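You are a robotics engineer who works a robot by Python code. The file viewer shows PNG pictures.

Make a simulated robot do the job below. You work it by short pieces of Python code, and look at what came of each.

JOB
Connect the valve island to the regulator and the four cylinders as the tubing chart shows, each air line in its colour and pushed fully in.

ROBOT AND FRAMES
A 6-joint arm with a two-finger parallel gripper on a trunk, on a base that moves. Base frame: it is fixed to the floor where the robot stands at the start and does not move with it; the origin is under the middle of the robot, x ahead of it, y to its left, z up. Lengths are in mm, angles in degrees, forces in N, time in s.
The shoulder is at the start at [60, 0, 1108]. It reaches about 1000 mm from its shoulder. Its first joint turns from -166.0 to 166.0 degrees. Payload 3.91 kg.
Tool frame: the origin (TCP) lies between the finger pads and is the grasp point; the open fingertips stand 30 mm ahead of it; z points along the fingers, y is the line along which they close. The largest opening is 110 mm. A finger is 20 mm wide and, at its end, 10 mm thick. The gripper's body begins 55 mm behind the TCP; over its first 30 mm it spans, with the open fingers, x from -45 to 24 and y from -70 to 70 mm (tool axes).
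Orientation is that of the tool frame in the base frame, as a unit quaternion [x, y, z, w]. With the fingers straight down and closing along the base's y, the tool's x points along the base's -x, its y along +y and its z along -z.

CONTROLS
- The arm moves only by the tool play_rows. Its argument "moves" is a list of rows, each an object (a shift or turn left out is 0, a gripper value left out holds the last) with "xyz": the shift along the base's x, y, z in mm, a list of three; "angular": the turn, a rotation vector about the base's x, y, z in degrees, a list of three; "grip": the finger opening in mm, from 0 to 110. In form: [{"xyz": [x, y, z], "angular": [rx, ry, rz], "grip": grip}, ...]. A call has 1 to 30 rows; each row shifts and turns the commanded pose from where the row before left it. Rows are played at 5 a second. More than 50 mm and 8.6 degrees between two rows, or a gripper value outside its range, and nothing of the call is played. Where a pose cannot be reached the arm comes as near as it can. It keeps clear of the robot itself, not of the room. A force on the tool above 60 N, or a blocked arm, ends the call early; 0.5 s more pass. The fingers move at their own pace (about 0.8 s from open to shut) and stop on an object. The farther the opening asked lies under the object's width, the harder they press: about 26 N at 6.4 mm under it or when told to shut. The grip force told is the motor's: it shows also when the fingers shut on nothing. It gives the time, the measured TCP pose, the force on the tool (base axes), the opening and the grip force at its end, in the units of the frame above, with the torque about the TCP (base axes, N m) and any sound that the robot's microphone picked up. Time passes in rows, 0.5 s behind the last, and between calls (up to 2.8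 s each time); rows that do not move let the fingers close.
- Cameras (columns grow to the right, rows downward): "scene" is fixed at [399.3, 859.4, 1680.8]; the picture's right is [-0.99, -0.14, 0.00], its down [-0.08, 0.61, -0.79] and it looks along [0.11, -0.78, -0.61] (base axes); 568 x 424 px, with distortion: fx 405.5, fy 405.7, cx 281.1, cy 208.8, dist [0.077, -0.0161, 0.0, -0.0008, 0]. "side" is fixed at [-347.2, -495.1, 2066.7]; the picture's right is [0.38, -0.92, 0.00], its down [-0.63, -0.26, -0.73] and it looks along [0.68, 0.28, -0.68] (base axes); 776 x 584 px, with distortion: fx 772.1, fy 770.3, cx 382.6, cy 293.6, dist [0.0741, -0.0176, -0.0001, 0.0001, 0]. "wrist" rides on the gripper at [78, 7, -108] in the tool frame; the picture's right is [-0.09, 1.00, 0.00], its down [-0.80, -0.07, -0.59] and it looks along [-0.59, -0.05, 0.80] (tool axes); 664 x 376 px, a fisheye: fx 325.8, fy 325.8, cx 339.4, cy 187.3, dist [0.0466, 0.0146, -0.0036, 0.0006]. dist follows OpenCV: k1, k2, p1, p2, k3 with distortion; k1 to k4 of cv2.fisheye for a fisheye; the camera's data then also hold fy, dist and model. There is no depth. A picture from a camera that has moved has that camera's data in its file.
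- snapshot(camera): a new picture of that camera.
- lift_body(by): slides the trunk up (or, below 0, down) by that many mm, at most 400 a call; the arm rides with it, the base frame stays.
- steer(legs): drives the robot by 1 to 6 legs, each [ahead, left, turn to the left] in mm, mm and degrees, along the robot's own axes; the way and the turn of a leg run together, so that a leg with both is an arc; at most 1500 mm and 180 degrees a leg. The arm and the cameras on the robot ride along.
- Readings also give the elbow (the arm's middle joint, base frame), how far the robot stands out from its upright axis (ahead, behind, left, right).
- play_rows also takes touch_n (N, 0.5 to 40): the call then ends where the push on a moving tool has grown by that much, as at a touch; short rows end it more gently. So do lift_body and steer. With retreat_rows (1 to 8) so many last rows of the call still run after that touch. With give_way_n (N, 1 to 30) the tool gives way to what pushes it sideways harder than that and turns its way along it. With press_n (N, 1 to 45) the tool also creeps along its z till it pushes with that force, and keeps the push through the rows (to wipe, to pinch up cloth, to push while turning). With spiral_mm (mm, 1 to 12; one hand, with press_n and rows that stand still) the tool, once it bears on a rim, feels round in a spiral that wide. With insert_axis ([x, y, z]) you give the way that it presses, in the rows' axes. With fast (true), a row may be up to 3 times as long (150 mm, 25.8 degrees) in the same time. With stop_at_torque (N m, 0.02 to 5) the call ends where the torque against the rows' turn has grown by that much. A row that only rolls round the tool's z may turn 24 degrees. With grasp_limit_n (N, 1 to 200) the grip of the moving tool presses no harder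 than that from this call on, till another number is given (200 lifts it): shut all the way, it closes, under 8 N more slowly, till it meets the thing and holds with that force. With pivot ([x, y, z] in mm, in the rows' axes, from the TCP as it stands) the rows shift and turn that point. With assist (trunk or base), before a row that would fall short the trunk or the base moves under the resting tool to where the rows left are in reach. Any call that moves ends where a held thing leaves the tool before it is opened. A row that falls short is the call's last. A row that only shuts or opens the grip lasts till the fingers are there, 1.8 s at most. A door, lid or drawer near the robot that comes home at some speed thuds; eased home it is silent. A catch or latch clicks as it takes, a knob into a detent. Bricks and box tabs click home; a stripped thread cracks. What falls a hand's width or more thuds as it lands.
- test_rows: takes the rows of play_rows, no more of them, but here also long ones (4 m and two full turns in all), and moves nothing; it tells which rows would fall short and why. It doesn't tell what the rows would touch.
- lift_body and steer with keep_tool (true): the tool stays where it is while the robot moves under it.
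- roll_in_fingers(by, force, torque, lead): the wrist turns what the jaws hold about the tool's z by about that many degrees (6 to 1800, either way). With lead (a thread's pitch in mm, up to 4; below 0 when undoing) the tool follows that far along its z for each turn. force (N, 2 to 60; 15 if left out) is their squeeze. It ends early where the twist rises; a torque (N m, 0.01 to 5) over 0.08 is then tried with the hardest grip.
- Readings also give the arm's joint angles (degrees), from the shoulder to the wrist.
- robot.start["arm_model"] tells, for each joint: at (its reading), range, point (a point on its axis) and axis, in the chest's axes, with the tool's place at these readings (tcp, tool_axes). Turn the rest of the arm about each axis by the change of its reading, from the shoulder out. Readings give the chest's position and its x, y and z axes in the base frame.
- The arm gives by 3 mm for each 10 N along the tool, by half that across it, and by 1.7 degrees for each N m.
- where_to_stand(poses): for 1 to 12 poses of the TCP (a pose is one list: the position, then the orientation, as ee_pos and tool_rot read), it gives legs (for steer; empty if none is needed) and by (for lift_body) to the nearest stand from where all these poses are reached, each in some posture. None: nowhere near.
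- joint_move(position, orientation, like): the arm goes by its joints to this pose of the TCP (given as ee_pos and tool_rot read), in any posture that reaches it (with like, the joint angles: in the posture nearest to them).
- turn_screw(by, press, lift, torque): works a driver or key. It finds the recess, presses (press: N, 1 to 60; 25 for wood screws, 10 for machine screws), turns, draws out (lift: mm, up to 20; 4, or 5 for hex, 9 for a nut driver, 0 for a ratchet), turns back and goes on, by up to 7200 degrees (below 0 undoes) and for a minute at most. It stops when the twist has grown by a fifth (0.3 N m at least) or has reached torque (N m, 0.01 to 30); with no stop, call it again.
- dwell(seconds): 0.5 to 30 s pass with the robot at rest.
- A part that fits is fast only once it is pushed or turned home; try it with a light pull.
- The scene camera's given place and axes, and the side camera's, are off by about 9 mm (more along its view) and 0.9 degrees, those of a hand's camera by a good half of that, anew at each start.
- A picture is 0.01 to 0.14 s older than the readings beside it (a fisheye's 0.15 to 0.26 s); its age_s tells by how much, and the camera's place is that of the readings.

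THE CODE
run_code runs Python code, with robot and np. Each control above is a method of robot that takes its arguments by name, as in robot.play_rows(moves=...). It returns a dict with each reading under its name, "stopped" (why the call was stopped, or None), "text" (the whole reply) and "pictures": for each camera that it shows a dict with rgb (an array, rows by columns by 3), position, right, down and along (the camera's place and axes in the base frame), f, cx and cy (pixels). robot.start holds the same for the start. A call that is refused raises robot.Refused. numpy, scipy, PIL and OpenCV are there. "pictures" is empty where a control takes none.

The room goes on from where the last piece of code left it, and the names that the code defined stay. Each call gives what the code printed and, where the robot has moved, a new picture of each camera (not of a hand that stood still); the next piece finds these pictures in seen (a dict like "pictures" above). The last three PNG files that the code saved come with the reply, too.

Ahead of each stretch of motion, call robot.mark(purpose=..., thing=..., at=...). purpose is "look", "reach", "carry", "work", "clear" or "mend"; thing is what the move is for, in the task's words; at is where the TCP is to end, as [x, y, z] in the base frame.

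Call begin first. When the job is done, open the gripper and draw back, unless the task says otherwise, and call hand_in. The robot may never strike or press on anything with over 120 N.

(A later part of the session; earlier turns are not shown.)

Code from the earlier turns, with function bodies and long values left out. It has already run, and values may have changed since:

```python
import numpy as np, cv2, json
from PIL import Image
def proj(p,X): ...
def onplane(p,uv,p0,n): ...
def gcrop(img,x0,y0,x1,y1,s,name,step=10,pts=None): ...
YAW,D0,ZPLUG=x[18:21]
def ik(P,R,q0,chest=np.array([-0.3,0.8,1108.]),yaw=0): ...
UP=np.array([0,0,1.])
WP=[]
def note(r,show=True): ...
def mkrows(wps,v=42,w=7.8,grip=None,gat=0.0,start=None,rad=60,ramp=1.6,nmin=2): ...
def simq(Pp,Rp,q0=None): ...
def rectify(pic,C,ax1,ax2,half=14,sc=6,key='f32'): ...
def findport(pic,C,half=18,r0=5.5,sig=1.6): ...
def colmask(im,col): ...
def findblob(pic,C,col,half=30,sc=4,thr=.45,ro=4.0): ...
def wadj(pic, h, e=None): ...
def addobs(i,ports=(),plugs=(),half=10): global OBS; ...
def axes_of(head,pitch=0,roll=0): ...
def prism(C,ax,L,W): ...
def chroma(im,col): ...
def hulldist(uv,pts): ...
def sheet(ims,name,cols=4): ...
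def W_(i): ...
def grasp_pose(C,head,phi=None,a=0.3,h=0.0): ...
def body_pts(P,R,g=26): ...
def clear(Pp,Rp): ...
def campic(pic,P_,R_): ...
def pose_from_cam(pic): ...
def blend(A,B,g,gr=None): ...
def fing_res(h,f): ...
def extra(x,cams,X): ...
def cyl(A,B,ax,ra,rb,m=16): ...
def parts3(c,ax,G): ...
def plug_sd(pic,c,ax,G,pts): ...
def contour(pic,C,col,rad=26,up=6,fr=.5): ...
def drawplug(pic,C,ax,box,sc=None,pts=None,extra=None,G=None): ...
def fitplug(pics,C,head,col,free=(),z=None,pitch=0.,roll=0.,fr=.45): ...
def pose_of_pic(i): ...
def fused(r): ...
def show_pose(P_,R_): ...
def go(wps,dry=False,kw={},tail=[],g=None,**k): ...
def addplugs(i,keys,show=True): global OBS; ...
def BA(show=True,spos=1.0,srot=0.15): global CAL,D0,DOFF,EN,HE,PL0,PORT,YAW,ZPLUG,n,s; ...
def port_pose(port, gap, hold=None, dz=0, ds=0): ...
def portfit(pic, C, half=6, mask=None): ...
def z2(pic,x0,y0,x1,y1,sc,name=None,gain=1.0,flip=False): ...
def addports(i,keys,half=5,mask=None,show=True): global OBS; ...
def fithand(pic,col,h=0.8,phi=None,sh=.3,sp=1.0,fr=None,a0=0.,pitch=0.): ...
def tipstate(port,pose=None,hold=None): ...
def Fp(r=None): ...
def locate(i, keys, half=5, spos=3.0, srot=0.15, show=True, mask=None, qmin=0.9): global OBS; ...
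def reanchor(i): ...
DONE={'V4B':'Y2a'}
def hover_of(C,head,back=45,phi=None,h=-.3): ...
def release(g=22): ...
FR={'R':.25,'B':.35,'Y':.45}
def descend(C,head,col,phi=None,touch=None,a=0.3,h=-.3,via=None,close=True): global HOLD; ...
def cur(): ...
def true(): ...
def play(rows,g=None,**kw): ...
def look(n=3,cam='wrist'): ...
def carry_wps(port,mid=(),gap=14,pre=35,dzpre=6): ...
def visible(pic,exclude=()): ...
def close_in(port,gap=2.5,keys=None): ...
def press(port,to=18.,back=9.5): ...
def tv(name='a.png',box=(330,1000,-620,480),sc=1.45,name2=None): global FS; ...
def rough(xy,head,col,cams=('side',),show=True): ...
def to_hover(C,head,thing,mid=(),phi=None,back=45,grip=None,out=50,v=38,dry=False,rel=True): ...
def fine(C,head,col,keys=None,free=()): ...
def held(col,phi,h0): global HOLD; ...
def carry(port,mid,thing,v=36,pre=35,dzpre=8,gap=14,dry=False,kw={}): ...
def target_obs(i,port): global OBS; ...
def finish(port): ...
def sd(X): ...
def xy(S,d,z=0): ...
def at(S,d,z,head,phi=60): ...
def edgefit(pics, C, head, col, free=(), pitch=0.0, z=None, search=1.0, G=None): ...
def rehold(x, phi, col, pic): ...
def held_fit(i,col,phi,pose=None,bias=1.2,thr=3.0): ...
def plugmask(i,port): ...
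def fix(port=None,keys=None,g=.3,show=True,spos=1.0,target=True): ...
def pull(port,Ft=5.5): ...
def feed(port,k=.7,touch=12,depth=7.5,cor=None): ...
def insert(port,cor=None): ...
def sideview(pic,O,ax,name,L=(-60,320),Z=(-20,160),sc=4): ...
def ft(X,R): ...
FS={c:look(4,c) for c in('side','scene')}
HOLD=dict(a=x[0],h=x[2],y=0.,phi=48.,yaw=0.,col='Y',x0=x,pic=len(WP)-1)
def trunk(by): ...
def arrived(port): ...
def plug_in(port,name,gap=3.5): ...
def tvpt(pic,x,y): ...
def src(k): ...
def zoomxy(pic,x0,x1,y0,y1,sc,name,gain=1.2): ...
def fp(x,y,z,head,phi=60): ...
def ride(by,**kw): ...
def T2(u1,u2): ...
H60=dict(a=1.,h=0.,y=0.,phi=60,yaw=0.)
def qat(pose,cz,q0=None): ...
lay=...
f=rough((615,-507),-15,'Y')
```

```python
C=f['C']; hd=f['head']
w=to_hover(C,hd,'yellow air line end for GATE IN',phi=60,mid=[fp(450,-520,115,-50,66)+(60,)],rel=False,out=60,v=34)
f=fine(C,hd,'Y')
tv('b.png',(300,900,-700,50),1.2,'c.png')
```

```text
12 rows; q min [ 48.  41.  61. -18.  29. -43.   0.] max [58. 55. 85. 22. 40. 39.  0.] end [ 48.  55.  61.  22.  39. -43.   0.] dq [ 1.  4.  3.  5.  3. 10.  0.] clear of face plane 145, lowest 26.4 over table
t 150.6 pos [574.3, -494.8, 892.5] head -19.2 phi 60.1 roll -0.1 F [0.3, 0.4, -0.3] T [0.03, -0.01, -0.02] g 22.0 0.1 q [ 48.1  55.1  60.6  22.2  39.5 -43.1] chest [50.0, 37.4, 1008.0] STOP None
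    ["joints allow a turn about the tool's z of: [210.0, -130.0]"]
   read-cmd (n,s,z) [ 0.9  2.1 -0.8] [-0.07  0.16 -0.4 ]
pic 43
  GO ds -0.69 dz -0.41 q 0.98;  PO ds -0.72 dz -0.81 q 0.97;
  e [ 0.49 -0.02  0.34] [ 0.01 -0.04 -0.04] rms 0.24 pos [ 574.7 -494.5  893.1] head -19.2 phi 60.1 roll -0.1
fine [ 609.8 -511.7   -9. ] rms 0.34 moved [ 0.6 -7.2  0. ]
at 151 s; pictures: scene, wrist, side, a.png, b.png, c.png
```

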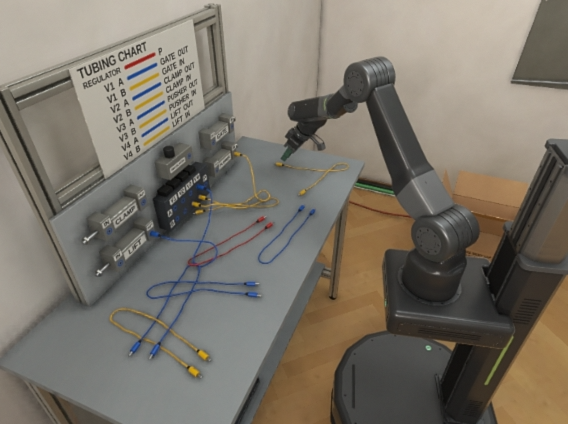

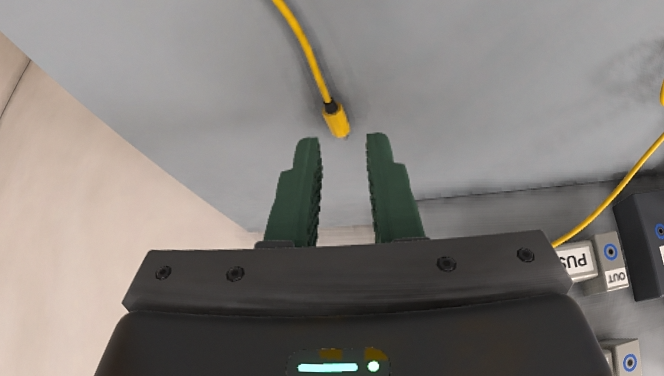

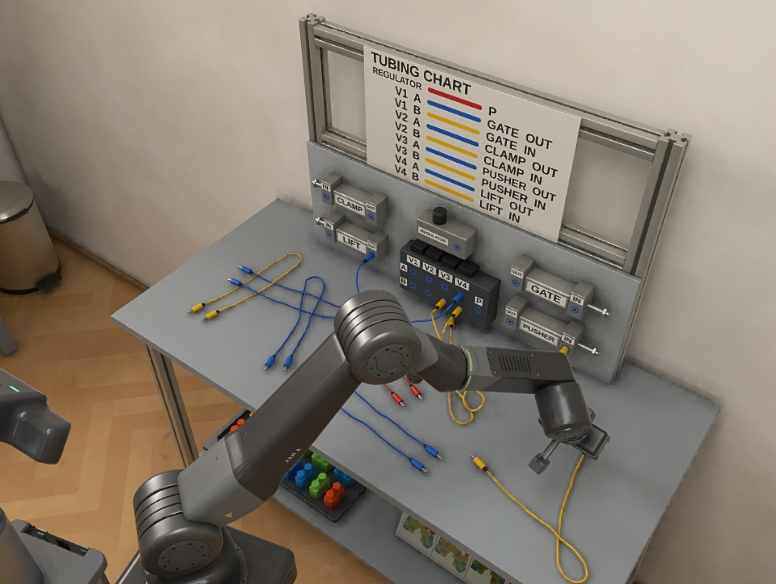

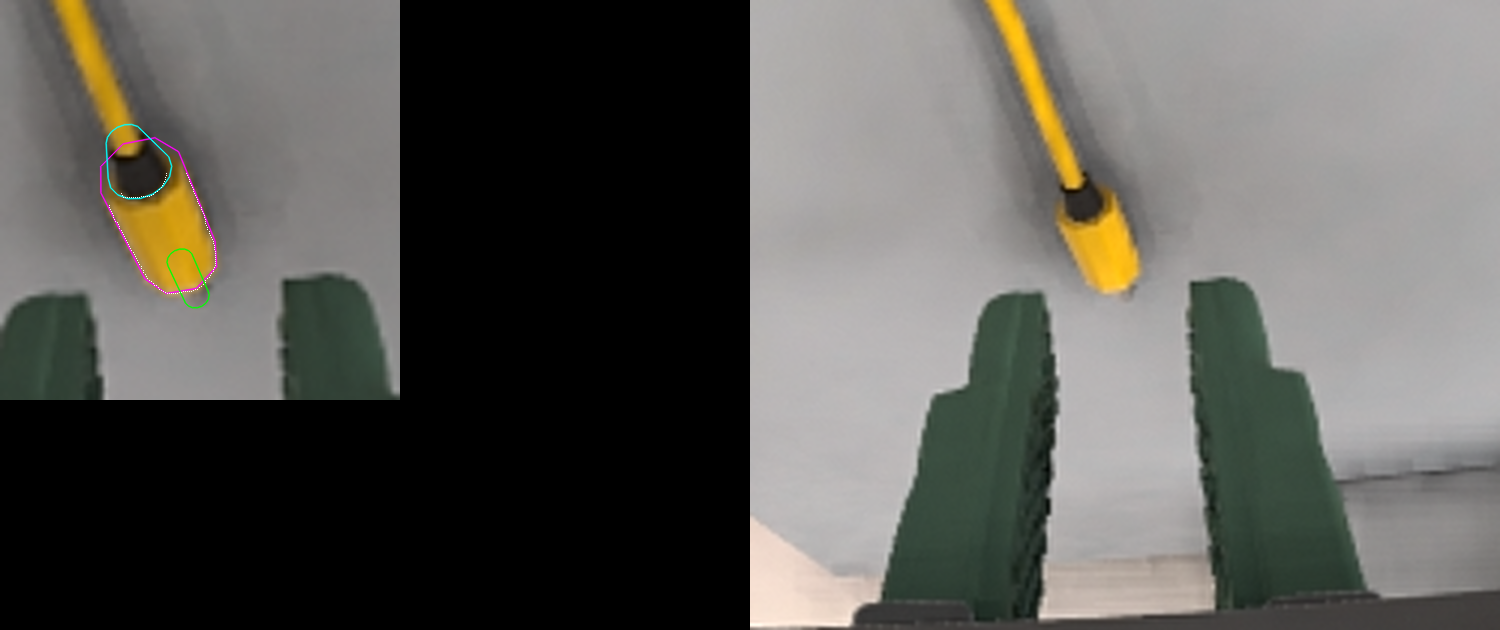

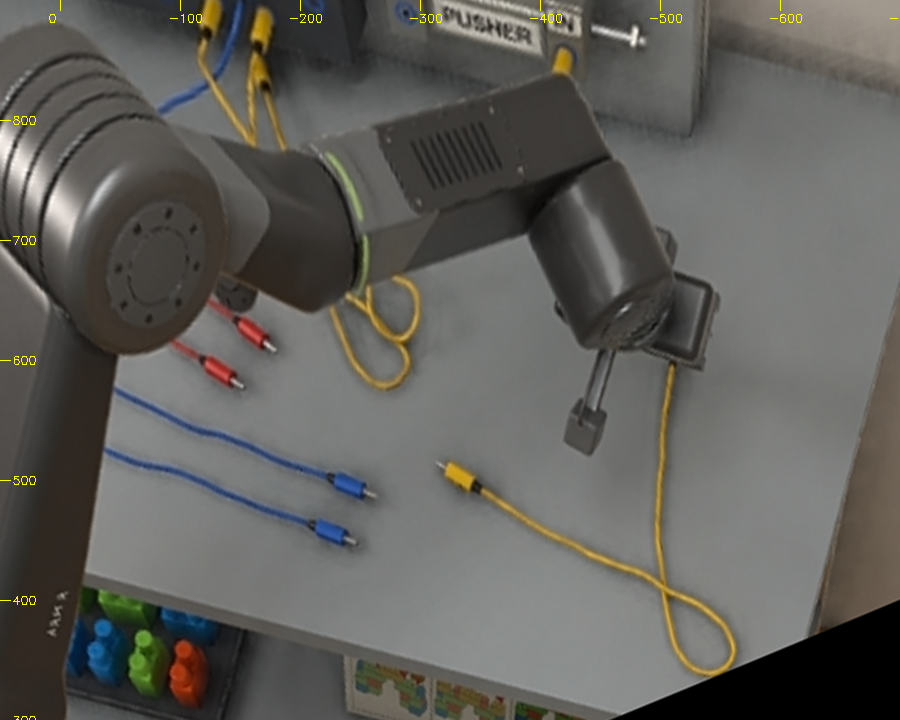

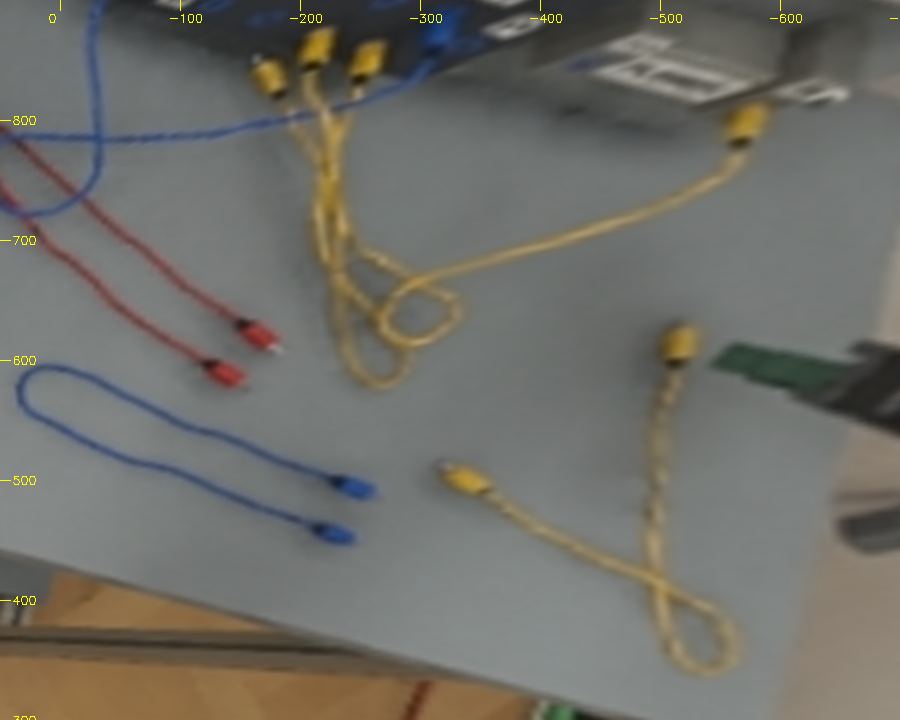

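```python
w=W_(len(WP)-1)
f2=fitplug([w],f['C'],f['head'],'Y',fr=FR['Y'],free=('z',)); print(f2['x'].round(1),f2['rms'],f2['C'][2]-ZPLUG)
f3=fitplug([w,FS['scene']],f['C'],f['head'],'Y',fr=FR['Y'],free=('z',)); print(f3['x'].round(1),f3['rms'],f3['C'][2]-ZPLUG)
print(cur()[0],true()[0])
for k,H in [(kk,None) for kk in ('GI',)]:
    print(port_pose('GI',14,H60)[0])
```

```text
[ 611.3 -512.3   -8.8  827.5] 0.33287213259264387 -1.0990714865074551
[ 612.6 -512.8   -8.7  826.6] 0.484216130826607 -2.0864037865745786
[ 574.21202597 -493.27845525  893.12104472] [ 574.73558372 -494.51621452  893.07423977]
[ 715.54950772 -412.31794014 1049.82256095]
at 151 s; pictures: none, as the robot has not moved
```

```python
C=np.array([611.5,-511.8,827.4]); 
r=descend(C,-8.8,'Y',phi=60,a=-1.0,h=0)
print(HOLD)
carry('GI',[(cur()[0]+np.array([0,5,70.]),cur()[1],40)],'yellow air line end',dry=True)
```

```text
t 152.6 pos [595.3, -509.6, 853.6] head -8.5 phi 60.1 roll 0.0 F [0.9, -0.2, -0.2] T [-0.01, -0.03, -0.01] g 11.9 25.9 q [ 49.2  62.3  51.8  27.   45.4 -56.3] chest [49.3, 37.5, 1008.1] STOP None
    ['mean force: [-0.03, 0.29, -0.01]', "joints allow a turn about the tool's z of: [230.0, -110.0]"]
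   read-cmd (n,s,z) [-0.3  0.3  0.2] [0.04 0.14 0.26]
pic 44
  no port seen
h by plan 0.0 by pose 1.1 ['P']
in hand: a -1.01 y 0.03 h 1.10 yaw 0.0 pitch 0.8  rms 0.37 n 238
{'a': np.float64(-1.0116657807501412), 'h': np.float64(1.095914851872046), 'y': 0.0, 'phi': 60, 'yaw': 0.0, 'col': 'Y', 'x0': array([-1.01166578,  0.02956064,  1.09591485,  0.01400122,  0.76808465]), 'pic': 44}
10 rows; q min [ 34.  47.  43.  11.  45. -56.   0.] max [ 49.  62.  53.  27.  58. -23.   0.] end [ 34.  51.  43.  11.  58. -23.   0.] dq [2. 3. 5. 2. 2. 5. 0.] clear of face plane 29, lowest -0.2 over table
at 153 s; pictures: scene, wrist, side, a.png
```

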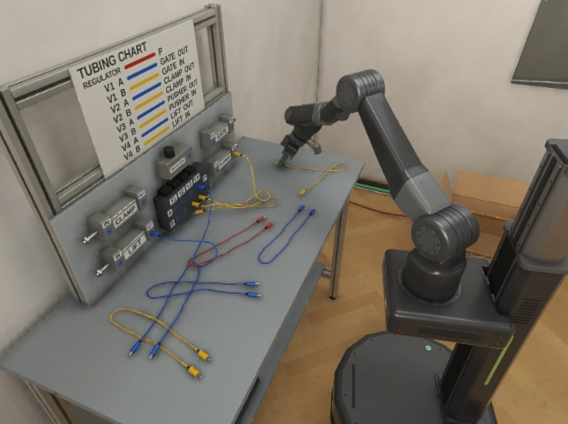

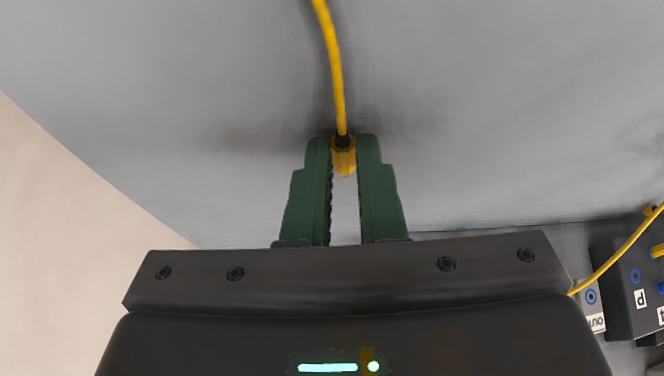

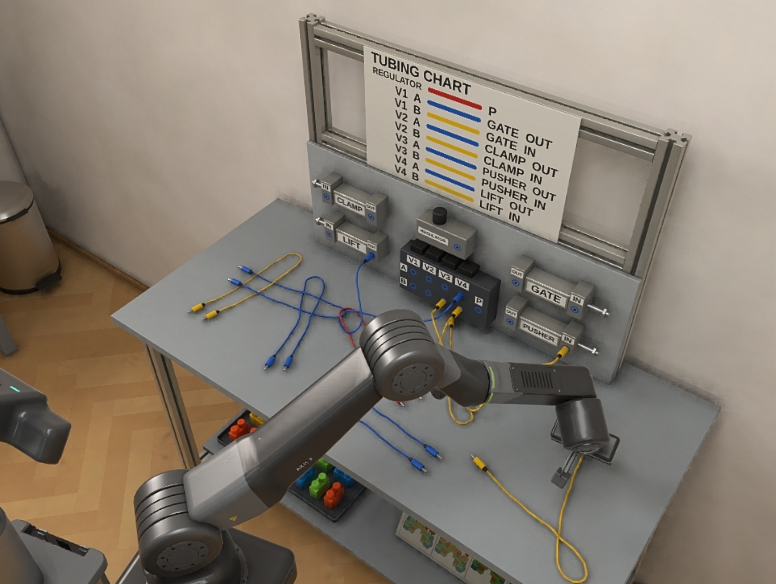

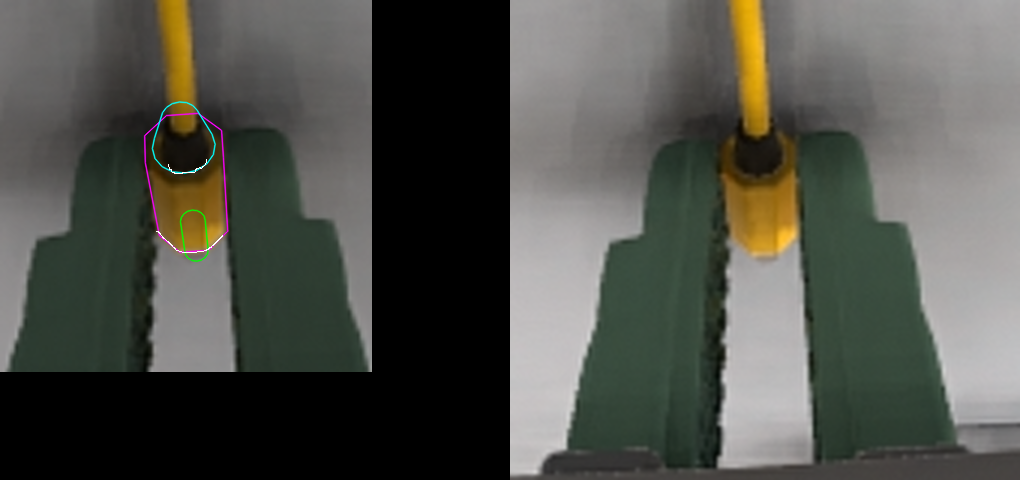

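```python
x,im=fithand(WP[HOLD['pic']],'Y',h=0.4,phi=60); HOLD.update(a=x[0],h=x[2])
w=carry('GI',[(cur()[0]+np.array([5,8,70.]),cur()[1],40)],'yellow air line end',v=34)
```

```text
in hand: a 0.30 y -0.02 h 0.41 yaw 0.0 pitch 1.0  rms 0.37 n 239
10 rows; q min [ 34.  47.  43.  11.  45. -56.   0.] max [ 49.  62.  53.  27.  58. -23.   0.] end [ 34.  51.  43.  11.  58. -23.   0.] dq [2. 3. 5. 2. 2. 5. 0.] clear of face plane 30, lowest -0.2 over table
t 155.0 pos [717.7, -410.5, 1050.0] head -14.6 phi 60.0 roll 0.1 F [0.2, 0.1, 0.1] T [0.0, 0.0, 0.02] g 11.9 26.4 q [ 34.3  51.1  43.1  11.5  57.7 -23.3] chest [49.8, 38.0, 1008.1] STOP None
    ["joints allow a turn about the tool's z of: [190.0, -150.0]"]
   read-cmd (n,s,z) [ 0.9 -2.3  0.6] [ 0.1  -0.05  0.29]
pic 45
in hand: a -0.25 y -0.03 h 0.45 yaw -0.1 pitch 1.3  rms 0.44 n 122
  V3A ds -0.47 dz -0.59 q 0.83;  P ds -0.12 dz -0.77 q 0.88;  GO ds 0.21 dz -0.21 q 0.99;  PO ds 0.34 dz -0.71 q 0.97;  GI ds 0.88 dz -0.35 q 0.98;
  e [ 0.81 -0.67 -0.09] [-0.   -0.    0.04] rms 0.26 pos [ 718.4 -410.4 1049.8] head -14.6 phi 60.0 roll 0.1
  tip in/right/up [-12.4  -2.8   0.4]  commanded [-13.4  -1.2   0.2]
  ring residual ds 0.07 dz -0.08 q 0.98
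at 156 s; pictures: scene, wrist, side, a.png
```

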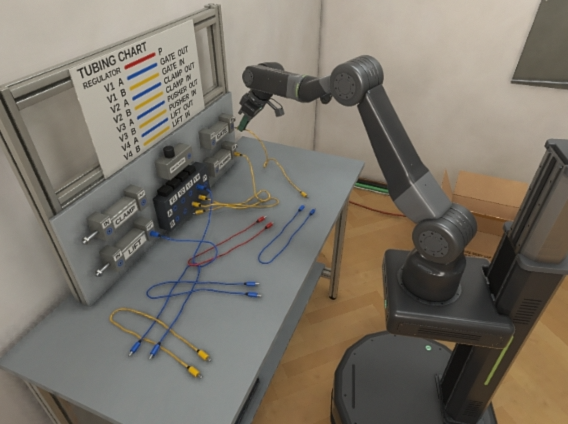

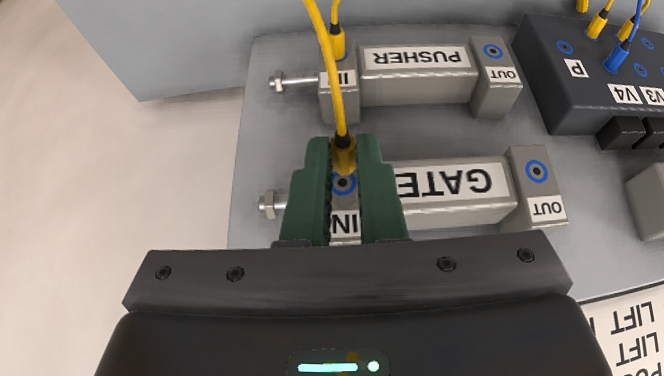

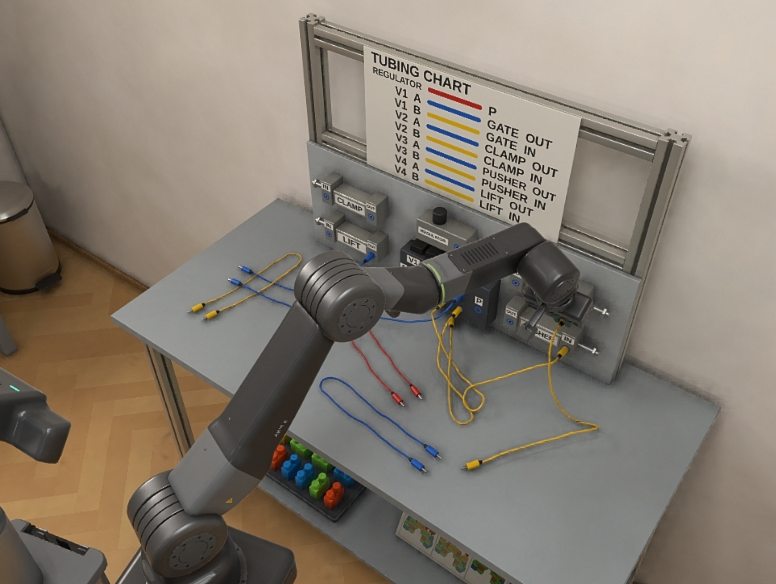

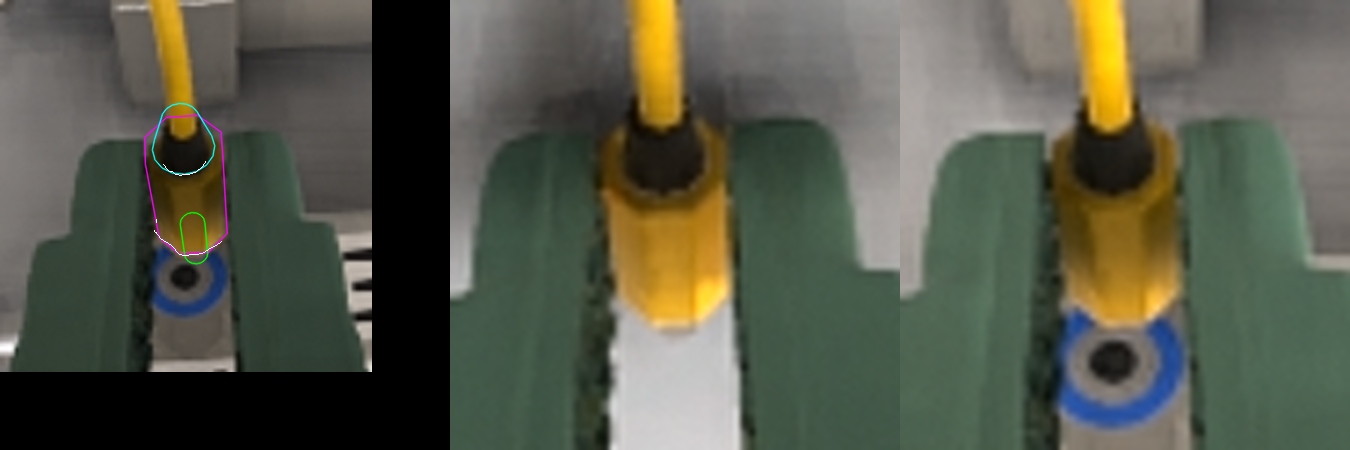

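```python
ok=plug_in('GI','Y4b'); print(ok,DONE)
```

```text
t 157.3 pos [725.8, -417.1, 1048.5] head -14.6 phi 60.0 roll 0.1 F [-0.9, -0.4, -1.1] T [0.05, -0.01, 0.0] g 11.9 26.2 q [ 34.3  52.6  40.4  11.4  58.8 -23.1] chest [49.7, 38.0, 1008.1] STOP None
    ["joints allow a turn about the tool's z of: [190.0, -150.0]"]
   read-cmd (n,s,z) [-0.1  2.  -0.9] [ 0.1  -0.05  0.29]
pic 46
  P ds 0.67 dz 0.79 q 0.88;  GO ds 0.45 dz 0.43 q 0.99;  PO ds 0.58 dz 0.71 q 0.97;  GI ds 0.15 dz 0.25 q 0.99;
  e [-0.25 -0.06 -0.06] [0.   0.04 0.04] rms 0.21 pos [ 725.7 -416.5 1048.6] head -14.6 phi 60.0 roll 0.1
  tip in/right/up [-3.8  1.2 -0.9]  commanded [-3.5  0.3 -0.2]
  ring residual ds -0.01 dz -0.04 q 0.99
t 158.7 pos [734.2, -417.0, 1049.0] head -15.1 phi 59.9 roll -0.2 F [-6.6, 1.8, 0.4] T [0.03, 0.13, 0.02] g 11.9 26.4 q [ 33.8  53.6  38.6  10.6  59.5 -21.9] chest [49.8, 40.0, 1008.2] STOP None
    ["joints allow a turn about the tool's z of: [190.0, -150.0]"]
   read-cmd (n,s,z) [-3.   0.2 -0.9] [-0.27  0.01 -0.22]
  fed: tip [ 4.6 -0.1 -0.4] cmd [ 7.5 -0.5  0.5] F [-6.8 -0.   0.4]
t 159.8 pos [739.2, -419.9, 1049.3] head -14.8 phi 60.9 roll 0.0 F [-16.6, 6.3, 0.2] T [0.16, 0.42, 0.08] g 11.9 25.9 q [ 33.7  55.2  35.4  10.1  62.  -21.4] chest [48.5, 40.1, 1007.4] STOP None
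    ["joints allow a turn about the tool's z of: [190.0, -150.0]", 'heard: snap']
   read-cmd (n,s,z) [-7.9  1.7 -0.6] [0.26 0.89 0.01]
  pressed: tip [ 9.7  1.2 -0.7] cmd [18.  -0.5  0.5] F [-17.7  -1.8   0.2] ['heard: snap']
t 160.9 pos [737.8, -417.3, 1048.6] head -15.1 phi 59.5 roll -0.4 F [4.8, -5.1, 1.2] T [-0.11, -0.12, -0.08] g 11.9 26.2 q [ 33.7  53.8  38.4  10.4  58.9 -21.8] chest [52.6, 37.5, 1008.7] STOP None
    ['mean force: [4.65, -4.32, 0.35]', "joints allow a turn about the tool's z of: [190.0, -150.0]"]
   read-cmd (n,s,z) [ 0.2 -0.5 -1.3] [-0.54 -0.32 -0.28]
pic 47
  tip in/right/up [ 9.5 -0.1  0.3]  commanded [ 7.9 -0.5  0.5]
  pulled: F [5.6 3.  0.4] []
HOLDS
True {'V4B': 'Y2a', 'V4A': 'B3a', 'LO': 'B3b', 'PI': 'Y3a', 'V3B': 'Y3b', 'GI': 'Y4b'}
at 161 s; pictures: scene, wrist, side, a.png
```

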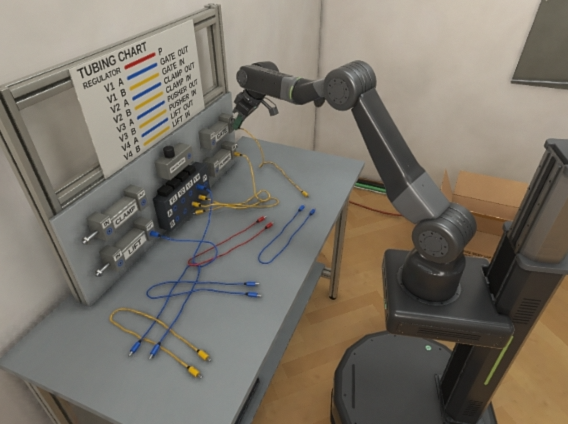

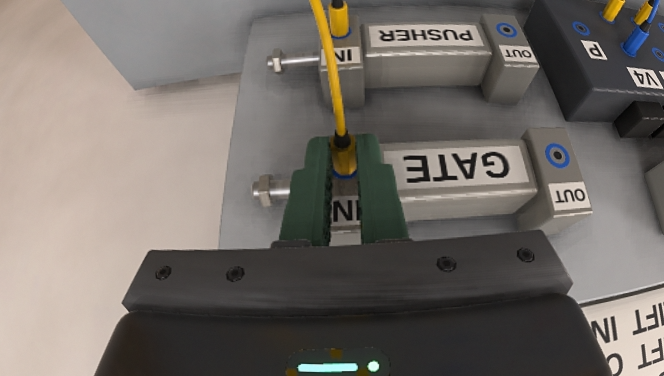

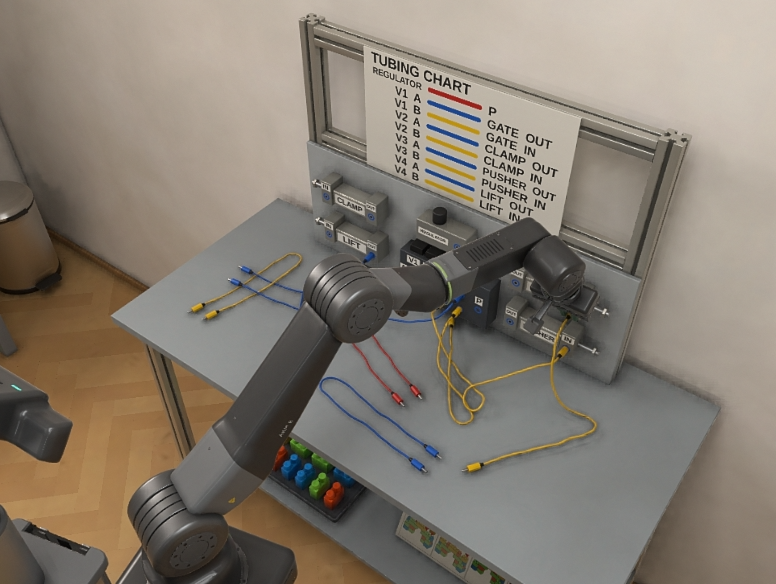

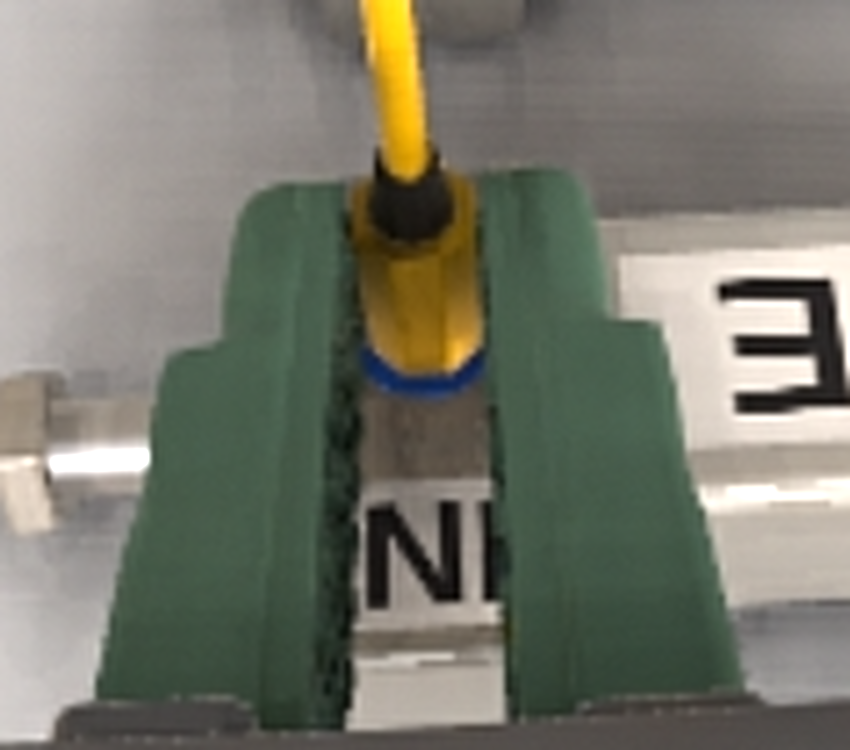

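```python
ps=look(14,'side'); pc=look(14,'scene')
gcrop(ps['rgb'],420,295,500,430,9,'b.png')
gcrop(pc['rgb'],185,180,290,230,13,'c.png')
z2(ps,420,295,500,430,9,'a.png',1.25);
```

```text
at 161 s; pictures: b.png, c.png, a.png
```

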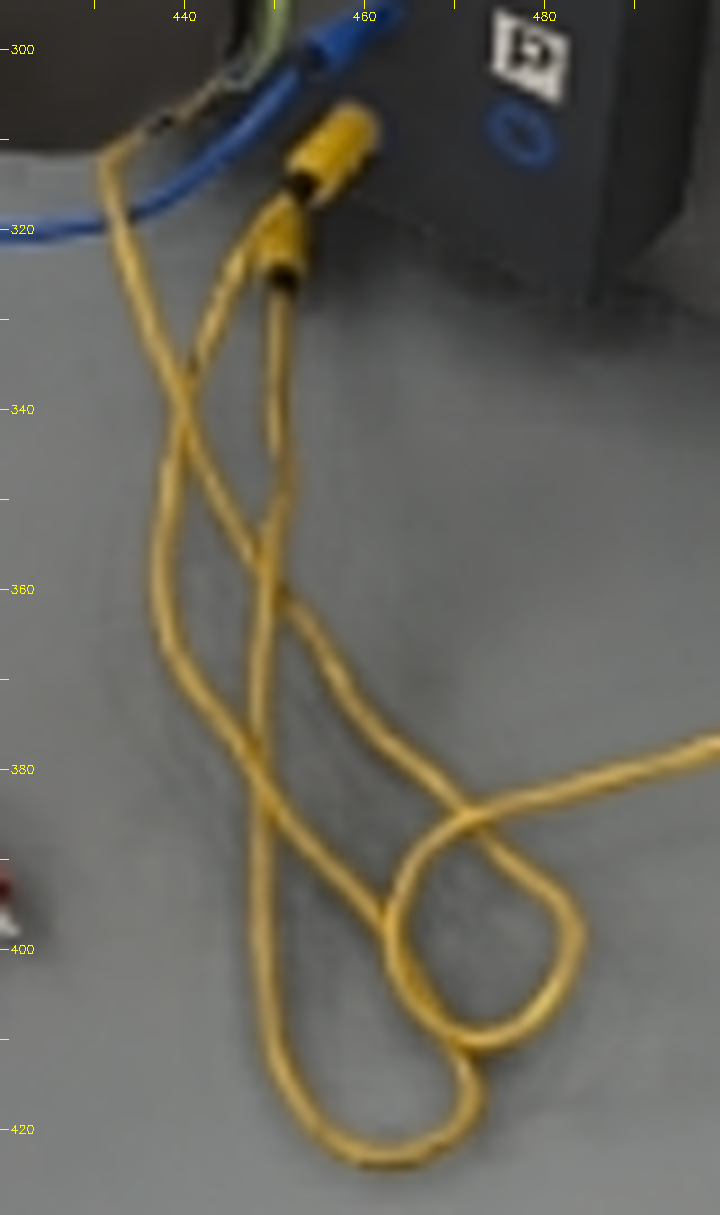

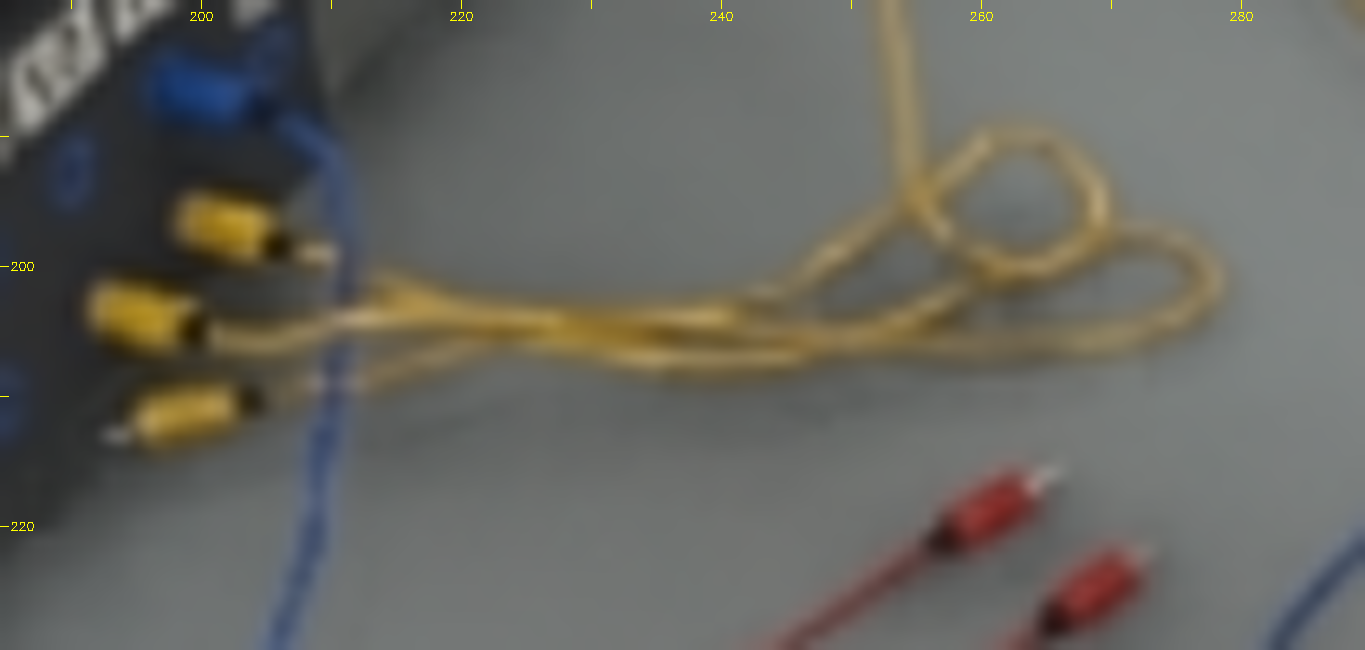

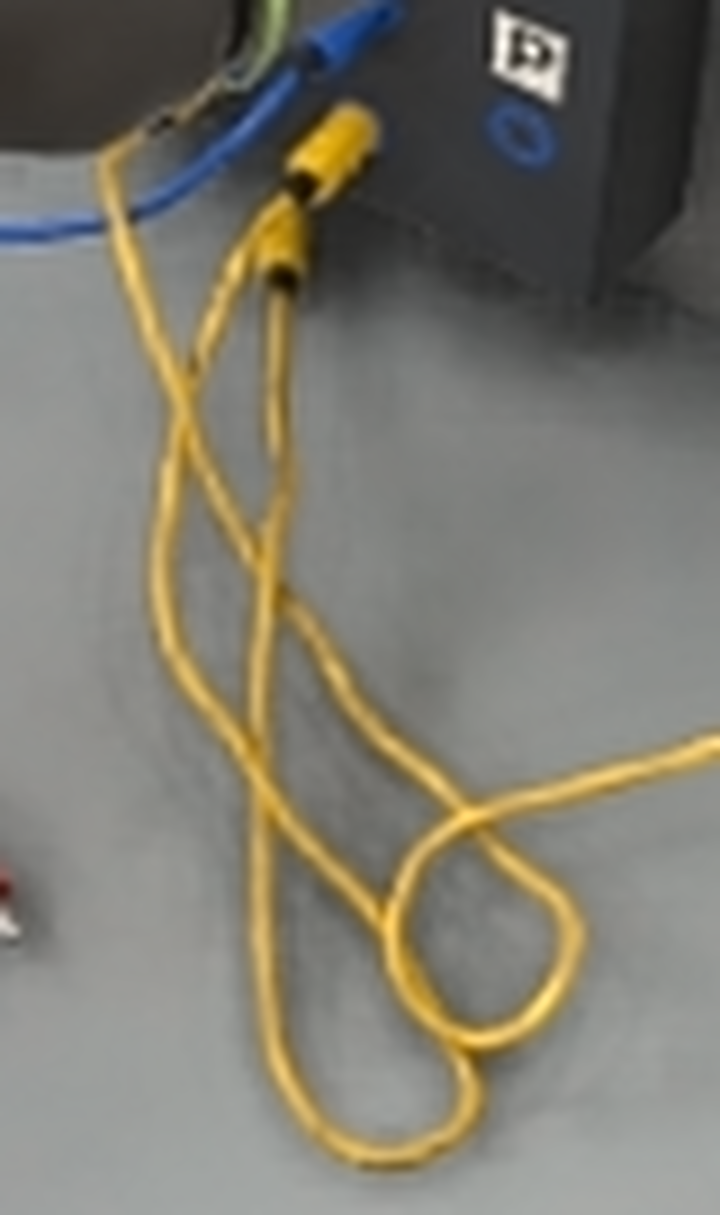

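```python
pts=[onplane(ps,(448.7,v),np.array([0,0,ZPLUG-3.8]),UP)[0] if v<405 else onplane(ps,(449.6,v),np.array([0,0,ZPLUG-3.8]),UP)[0] for v in (385,395,402,410)]
for p in pts: print(p.round(1),sd(p))
pts2=[onplane(pc,uv,np.array([0,0,ZPLUG-3.8]),UP)[0] for uv in ((258,206),(264,206),(270,205.5))]
for p in pts2: print('scene',p.round(1))
Q=(pts[1]+pts[2])/2; d_=pts[0]-pts[3]; hd=np.degrees(np.arctan2(d_[1],d_[0])); print(Q,hd)
P_,R_=cur()
wps=[(P_-50*R_[:,2],R_,30),at(285,120,205,0,74)+(70,),fp(Q[0],Q[1],85,hd,88)+(30,),fp(Q[0],Q[1],45,hd,88)]
go(wps,dry=True,v=38);
```

```text
[ 662.4 -220.3  824.8] [203. 155.]
[ 637.3 -228.7  824.8] [217. 177.]
[ 620.  -234.4  824.8] [227. 192.]
[ 601.3 -242.6  824.8] [240. 208.]
scene [ 642.8 -232.5  824.8]
scene [ 622.2 -235.4  824.8]
scene [ 602.1 -241.2  824.8]
[ 628.62512115 -231.57993754  824.83902717] 19.952556048599103
11 rows; q min [ 22.  43.  38.   2.  58. -42.   0.] max [ 34.  54.  72.  11.  68. -22.   0.] end [ 22.  48.  72.   2.  58. -42.   0.] dq [2. 3. 5. 2. 3. 3. 0.] clear of face plane 8, lowest 50.7 over table
at 161 s; pictures: none, as the robot has not moved
```

```python
release()
robot.mark(purpose='reach',thing='yellow air line whose end lies under the valve island',at=fp(Q[0],Q[1],-6,hd,88)[0].round().tolist())
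r=go(wps,v=38,grip=16,gat=.5,tail=[{}])
w=look()
try: fix(g=.2)
except Exception as e: print(e)
z2(w,150,0,560,250,3.5,'a.png',1.2);
```

```text
released 21.5 [ 1.   0.4 -0.3]
t 165.5 pos [625.9, -230.6, 904.5] head 19.7 phi 87.8 roll 0.1 F [-0.1, -0.4, 0.3] T [0.0, 0.02, 0.05] g 15.9 0.0 q [ 21.8  47.8  71.8   1.8  58.7 -42.3] chest [51.7, 38.8, 1007.3] STOP None
    ["joints allow a turn about the tool's z of: [210.0, -130.0]"]
   read-cmd (n,s,z) [-2.  -0.8  0.9] [ 0.15 -0.18 -0.25]
pic 48
  no port seen
at 165 s; pictures: scene, wrist, side, a.png
```

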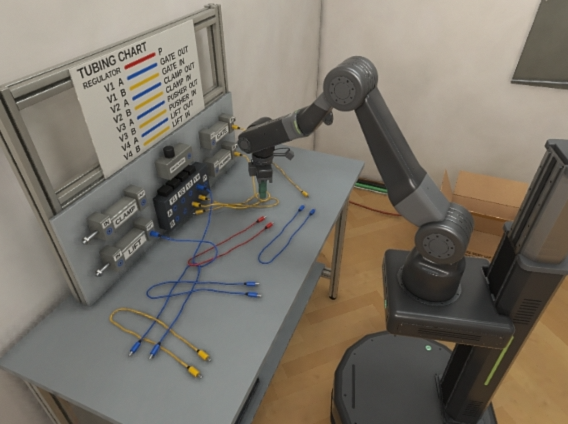

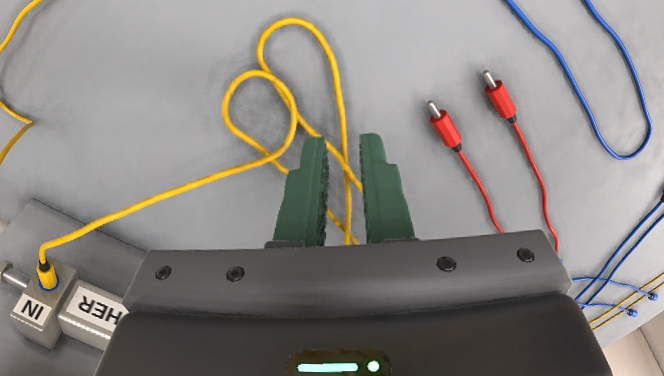

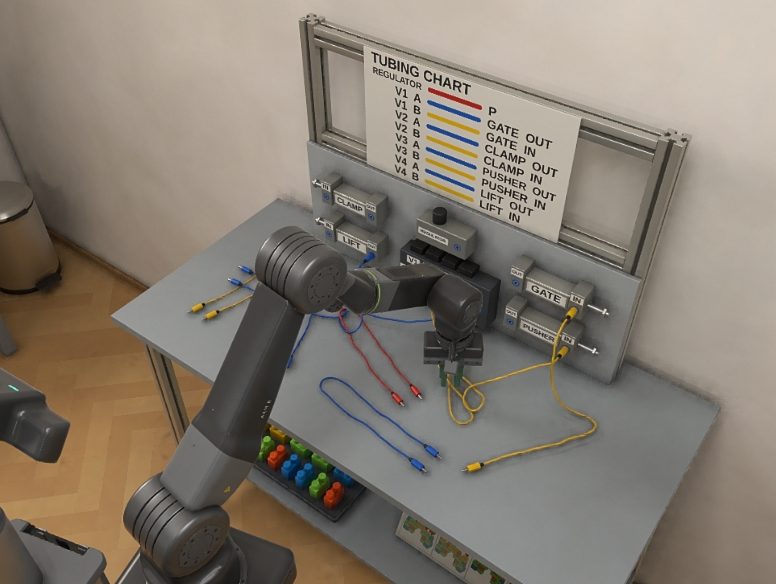

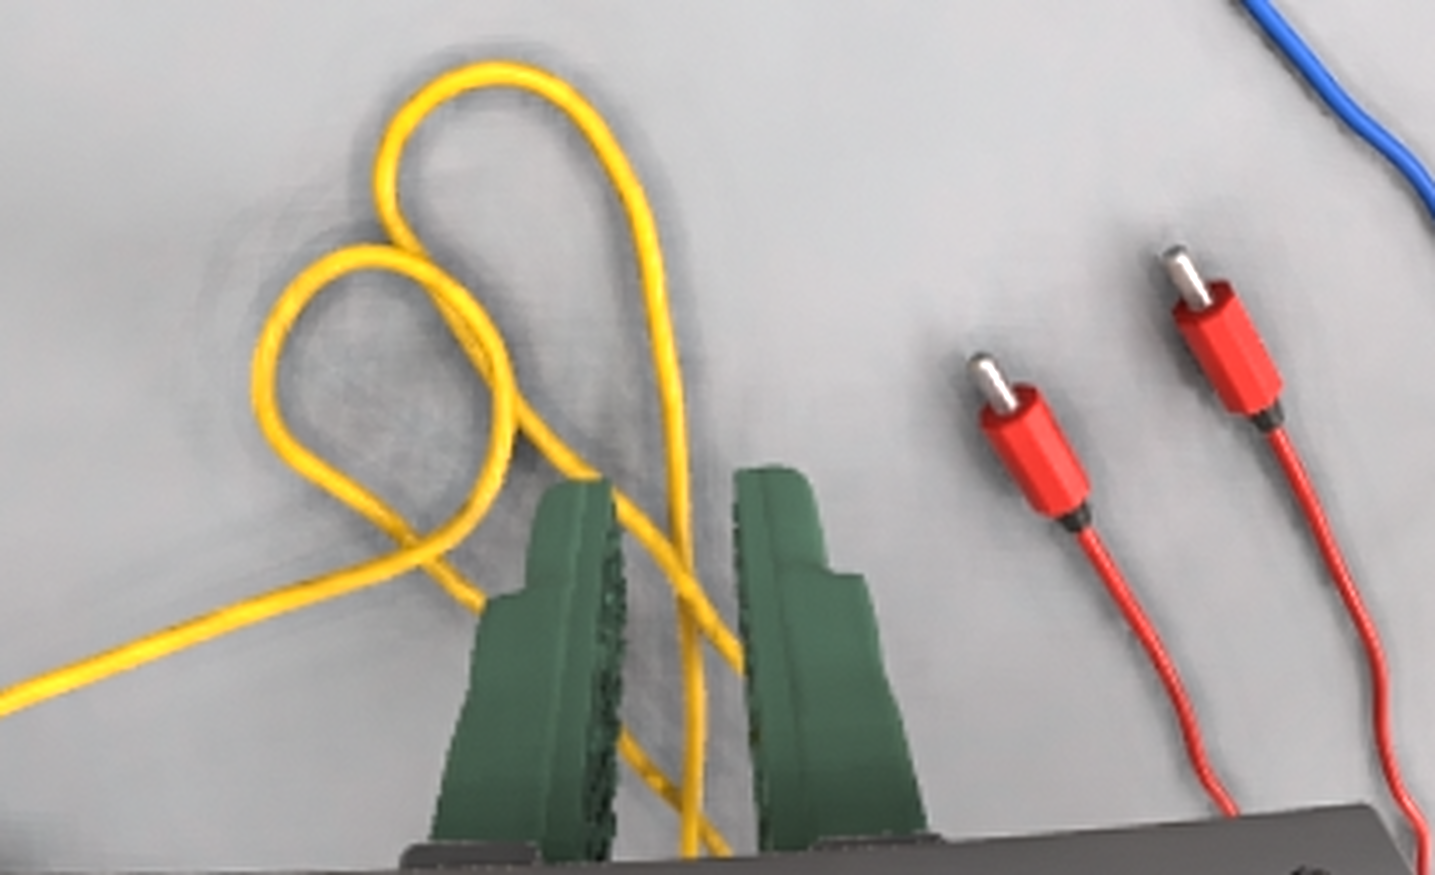

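```python
w=W_(len(WP)-1)
def wpx(X,Y,x0=150,y0=0,sc=3.5): return (x0+(X+.5)/sc-.5,y0+(Y+.5)/sc-.5)
pl=np.array([0,0,ZPLUG-3.8])
cb=np.array([onplane(w,wpx(*u),pl,UP)[0] for u in [(648,250),(660,320),(672,390),(679,460)]]); print(cb.round(1))
oth=np.array([onplane(w,wpx(*u),pl+UP*5,UP)[0] for u in [(510,370),(530,420),(575,470),(640,530)]]); print(oth.round(1))
Q=(cb[1]*.6+cb[2]*.4); d_=cb[3]-cb[0]; hd=np.degrees(np.arctan2(d_[1],d_[0])); print(Q,hd)
u,v,_=axes_of(hd)
print([(round((o-Q)@u),round((o-Q)@v)) for o in oth])
im=z2(w,150,0,560,250,3.5,None,1.2).copy()
for sg in (1,-1):
    pp=np.array([Q+a*u+sg*b*v-2*UP for a,b in((-10,8),(10,8),(10,18),(-10,18))]); uv=(proj(w,pp)-[150,0]+.5)*3.5
    cv2.polylines(im,[uv.astype(np.int32)],True,(255,0,255),1)
Image.fromarray(im).save('a.png')
```

```text
[[ 603.6 -241.8  824.8]
 [ 615.6 -236.5  824.8]
 [ 628.2 -230.8  824.8]
 [ 641.8 -225.7  824.8]]
[[ 629.3 -259.9  829.8]
 [ 638.1 -254.5  829.8]
 [ 646.1 -244.4  829.8]
 [ 655.7 -229.6  829.8]]
[ 620.62188526 -234.20670154  824.83902717] 22.79127883708847
[(-2, -27), (8, -26), (20, -19), (34, -9)]
at 165 s; pictures: a.png
```

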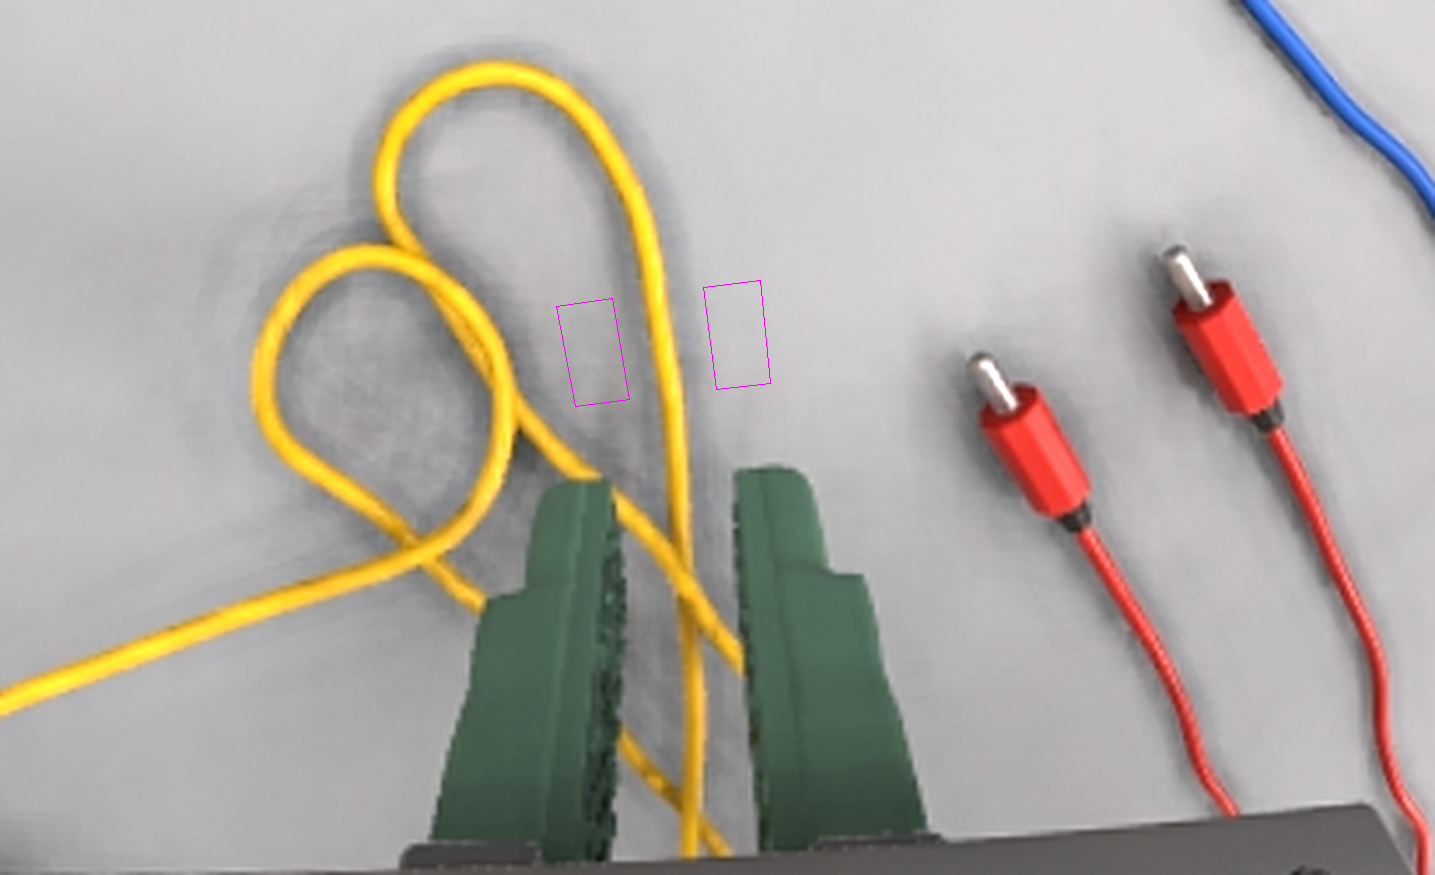

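```python
Q=Q+0.5*v
r=go([fp(Q[0],Q[1],20,hd,88)+(10,),fp(Q[0],Q[1],-2.5,hd,88)],v=18,ramp=1.4,grip=13)
r=go([fp(Q[0],Q[1],-7.0,hd,88)],v=2,ramp=.3,kw=dict(touch_n=2.5))
print('tip z',(true()[0]+30*true()[1][:,2])[2]-ZPLUG,Fp())
```

```text
t 166.7 pos [617.8, -233.1, 856.6] head 22.7 phi 88.0 roll -0.2 F [-0.4, 0.9, -0.1] T [0.0, 0.02, -0.02] g 12.6 0.1 q [ 22.3  51.5  74.2   1.7  52.7 -45.9] chest [51.8, 38.8, 1007.3] STOP None
    ["joints allow a turn about the tool's z of: [210.0, -120.0]"]
   read-cmd (n,s,z) [-1.9 -0.6  0.5] [-0.16 -0.02 -0.06]
t 167.6 pos [619.7, -232.9, 851.4] head 22.7 phi 88.0 roll -0.2 F [-0.2, -0.2, 0.0] T [0.0, 0.01, -0.01] g 12.6 0.0 q [ 22.2  51.9  74.2   1.7  52.2 -45.9] chest [51.8, 38.8, 1007.3] STOP None
    ["joints allow a turn about the tool's z of: [210.0, -120.0]"]
   read-cmd (n,s,z) [-0.1 -1.3 -0.2] [-0.16 -0.02 -0.06]
tip z -7.17717094789009 [-0.1  0.2  0. ]
at 168 s; pictures: scene, wrist, side
```

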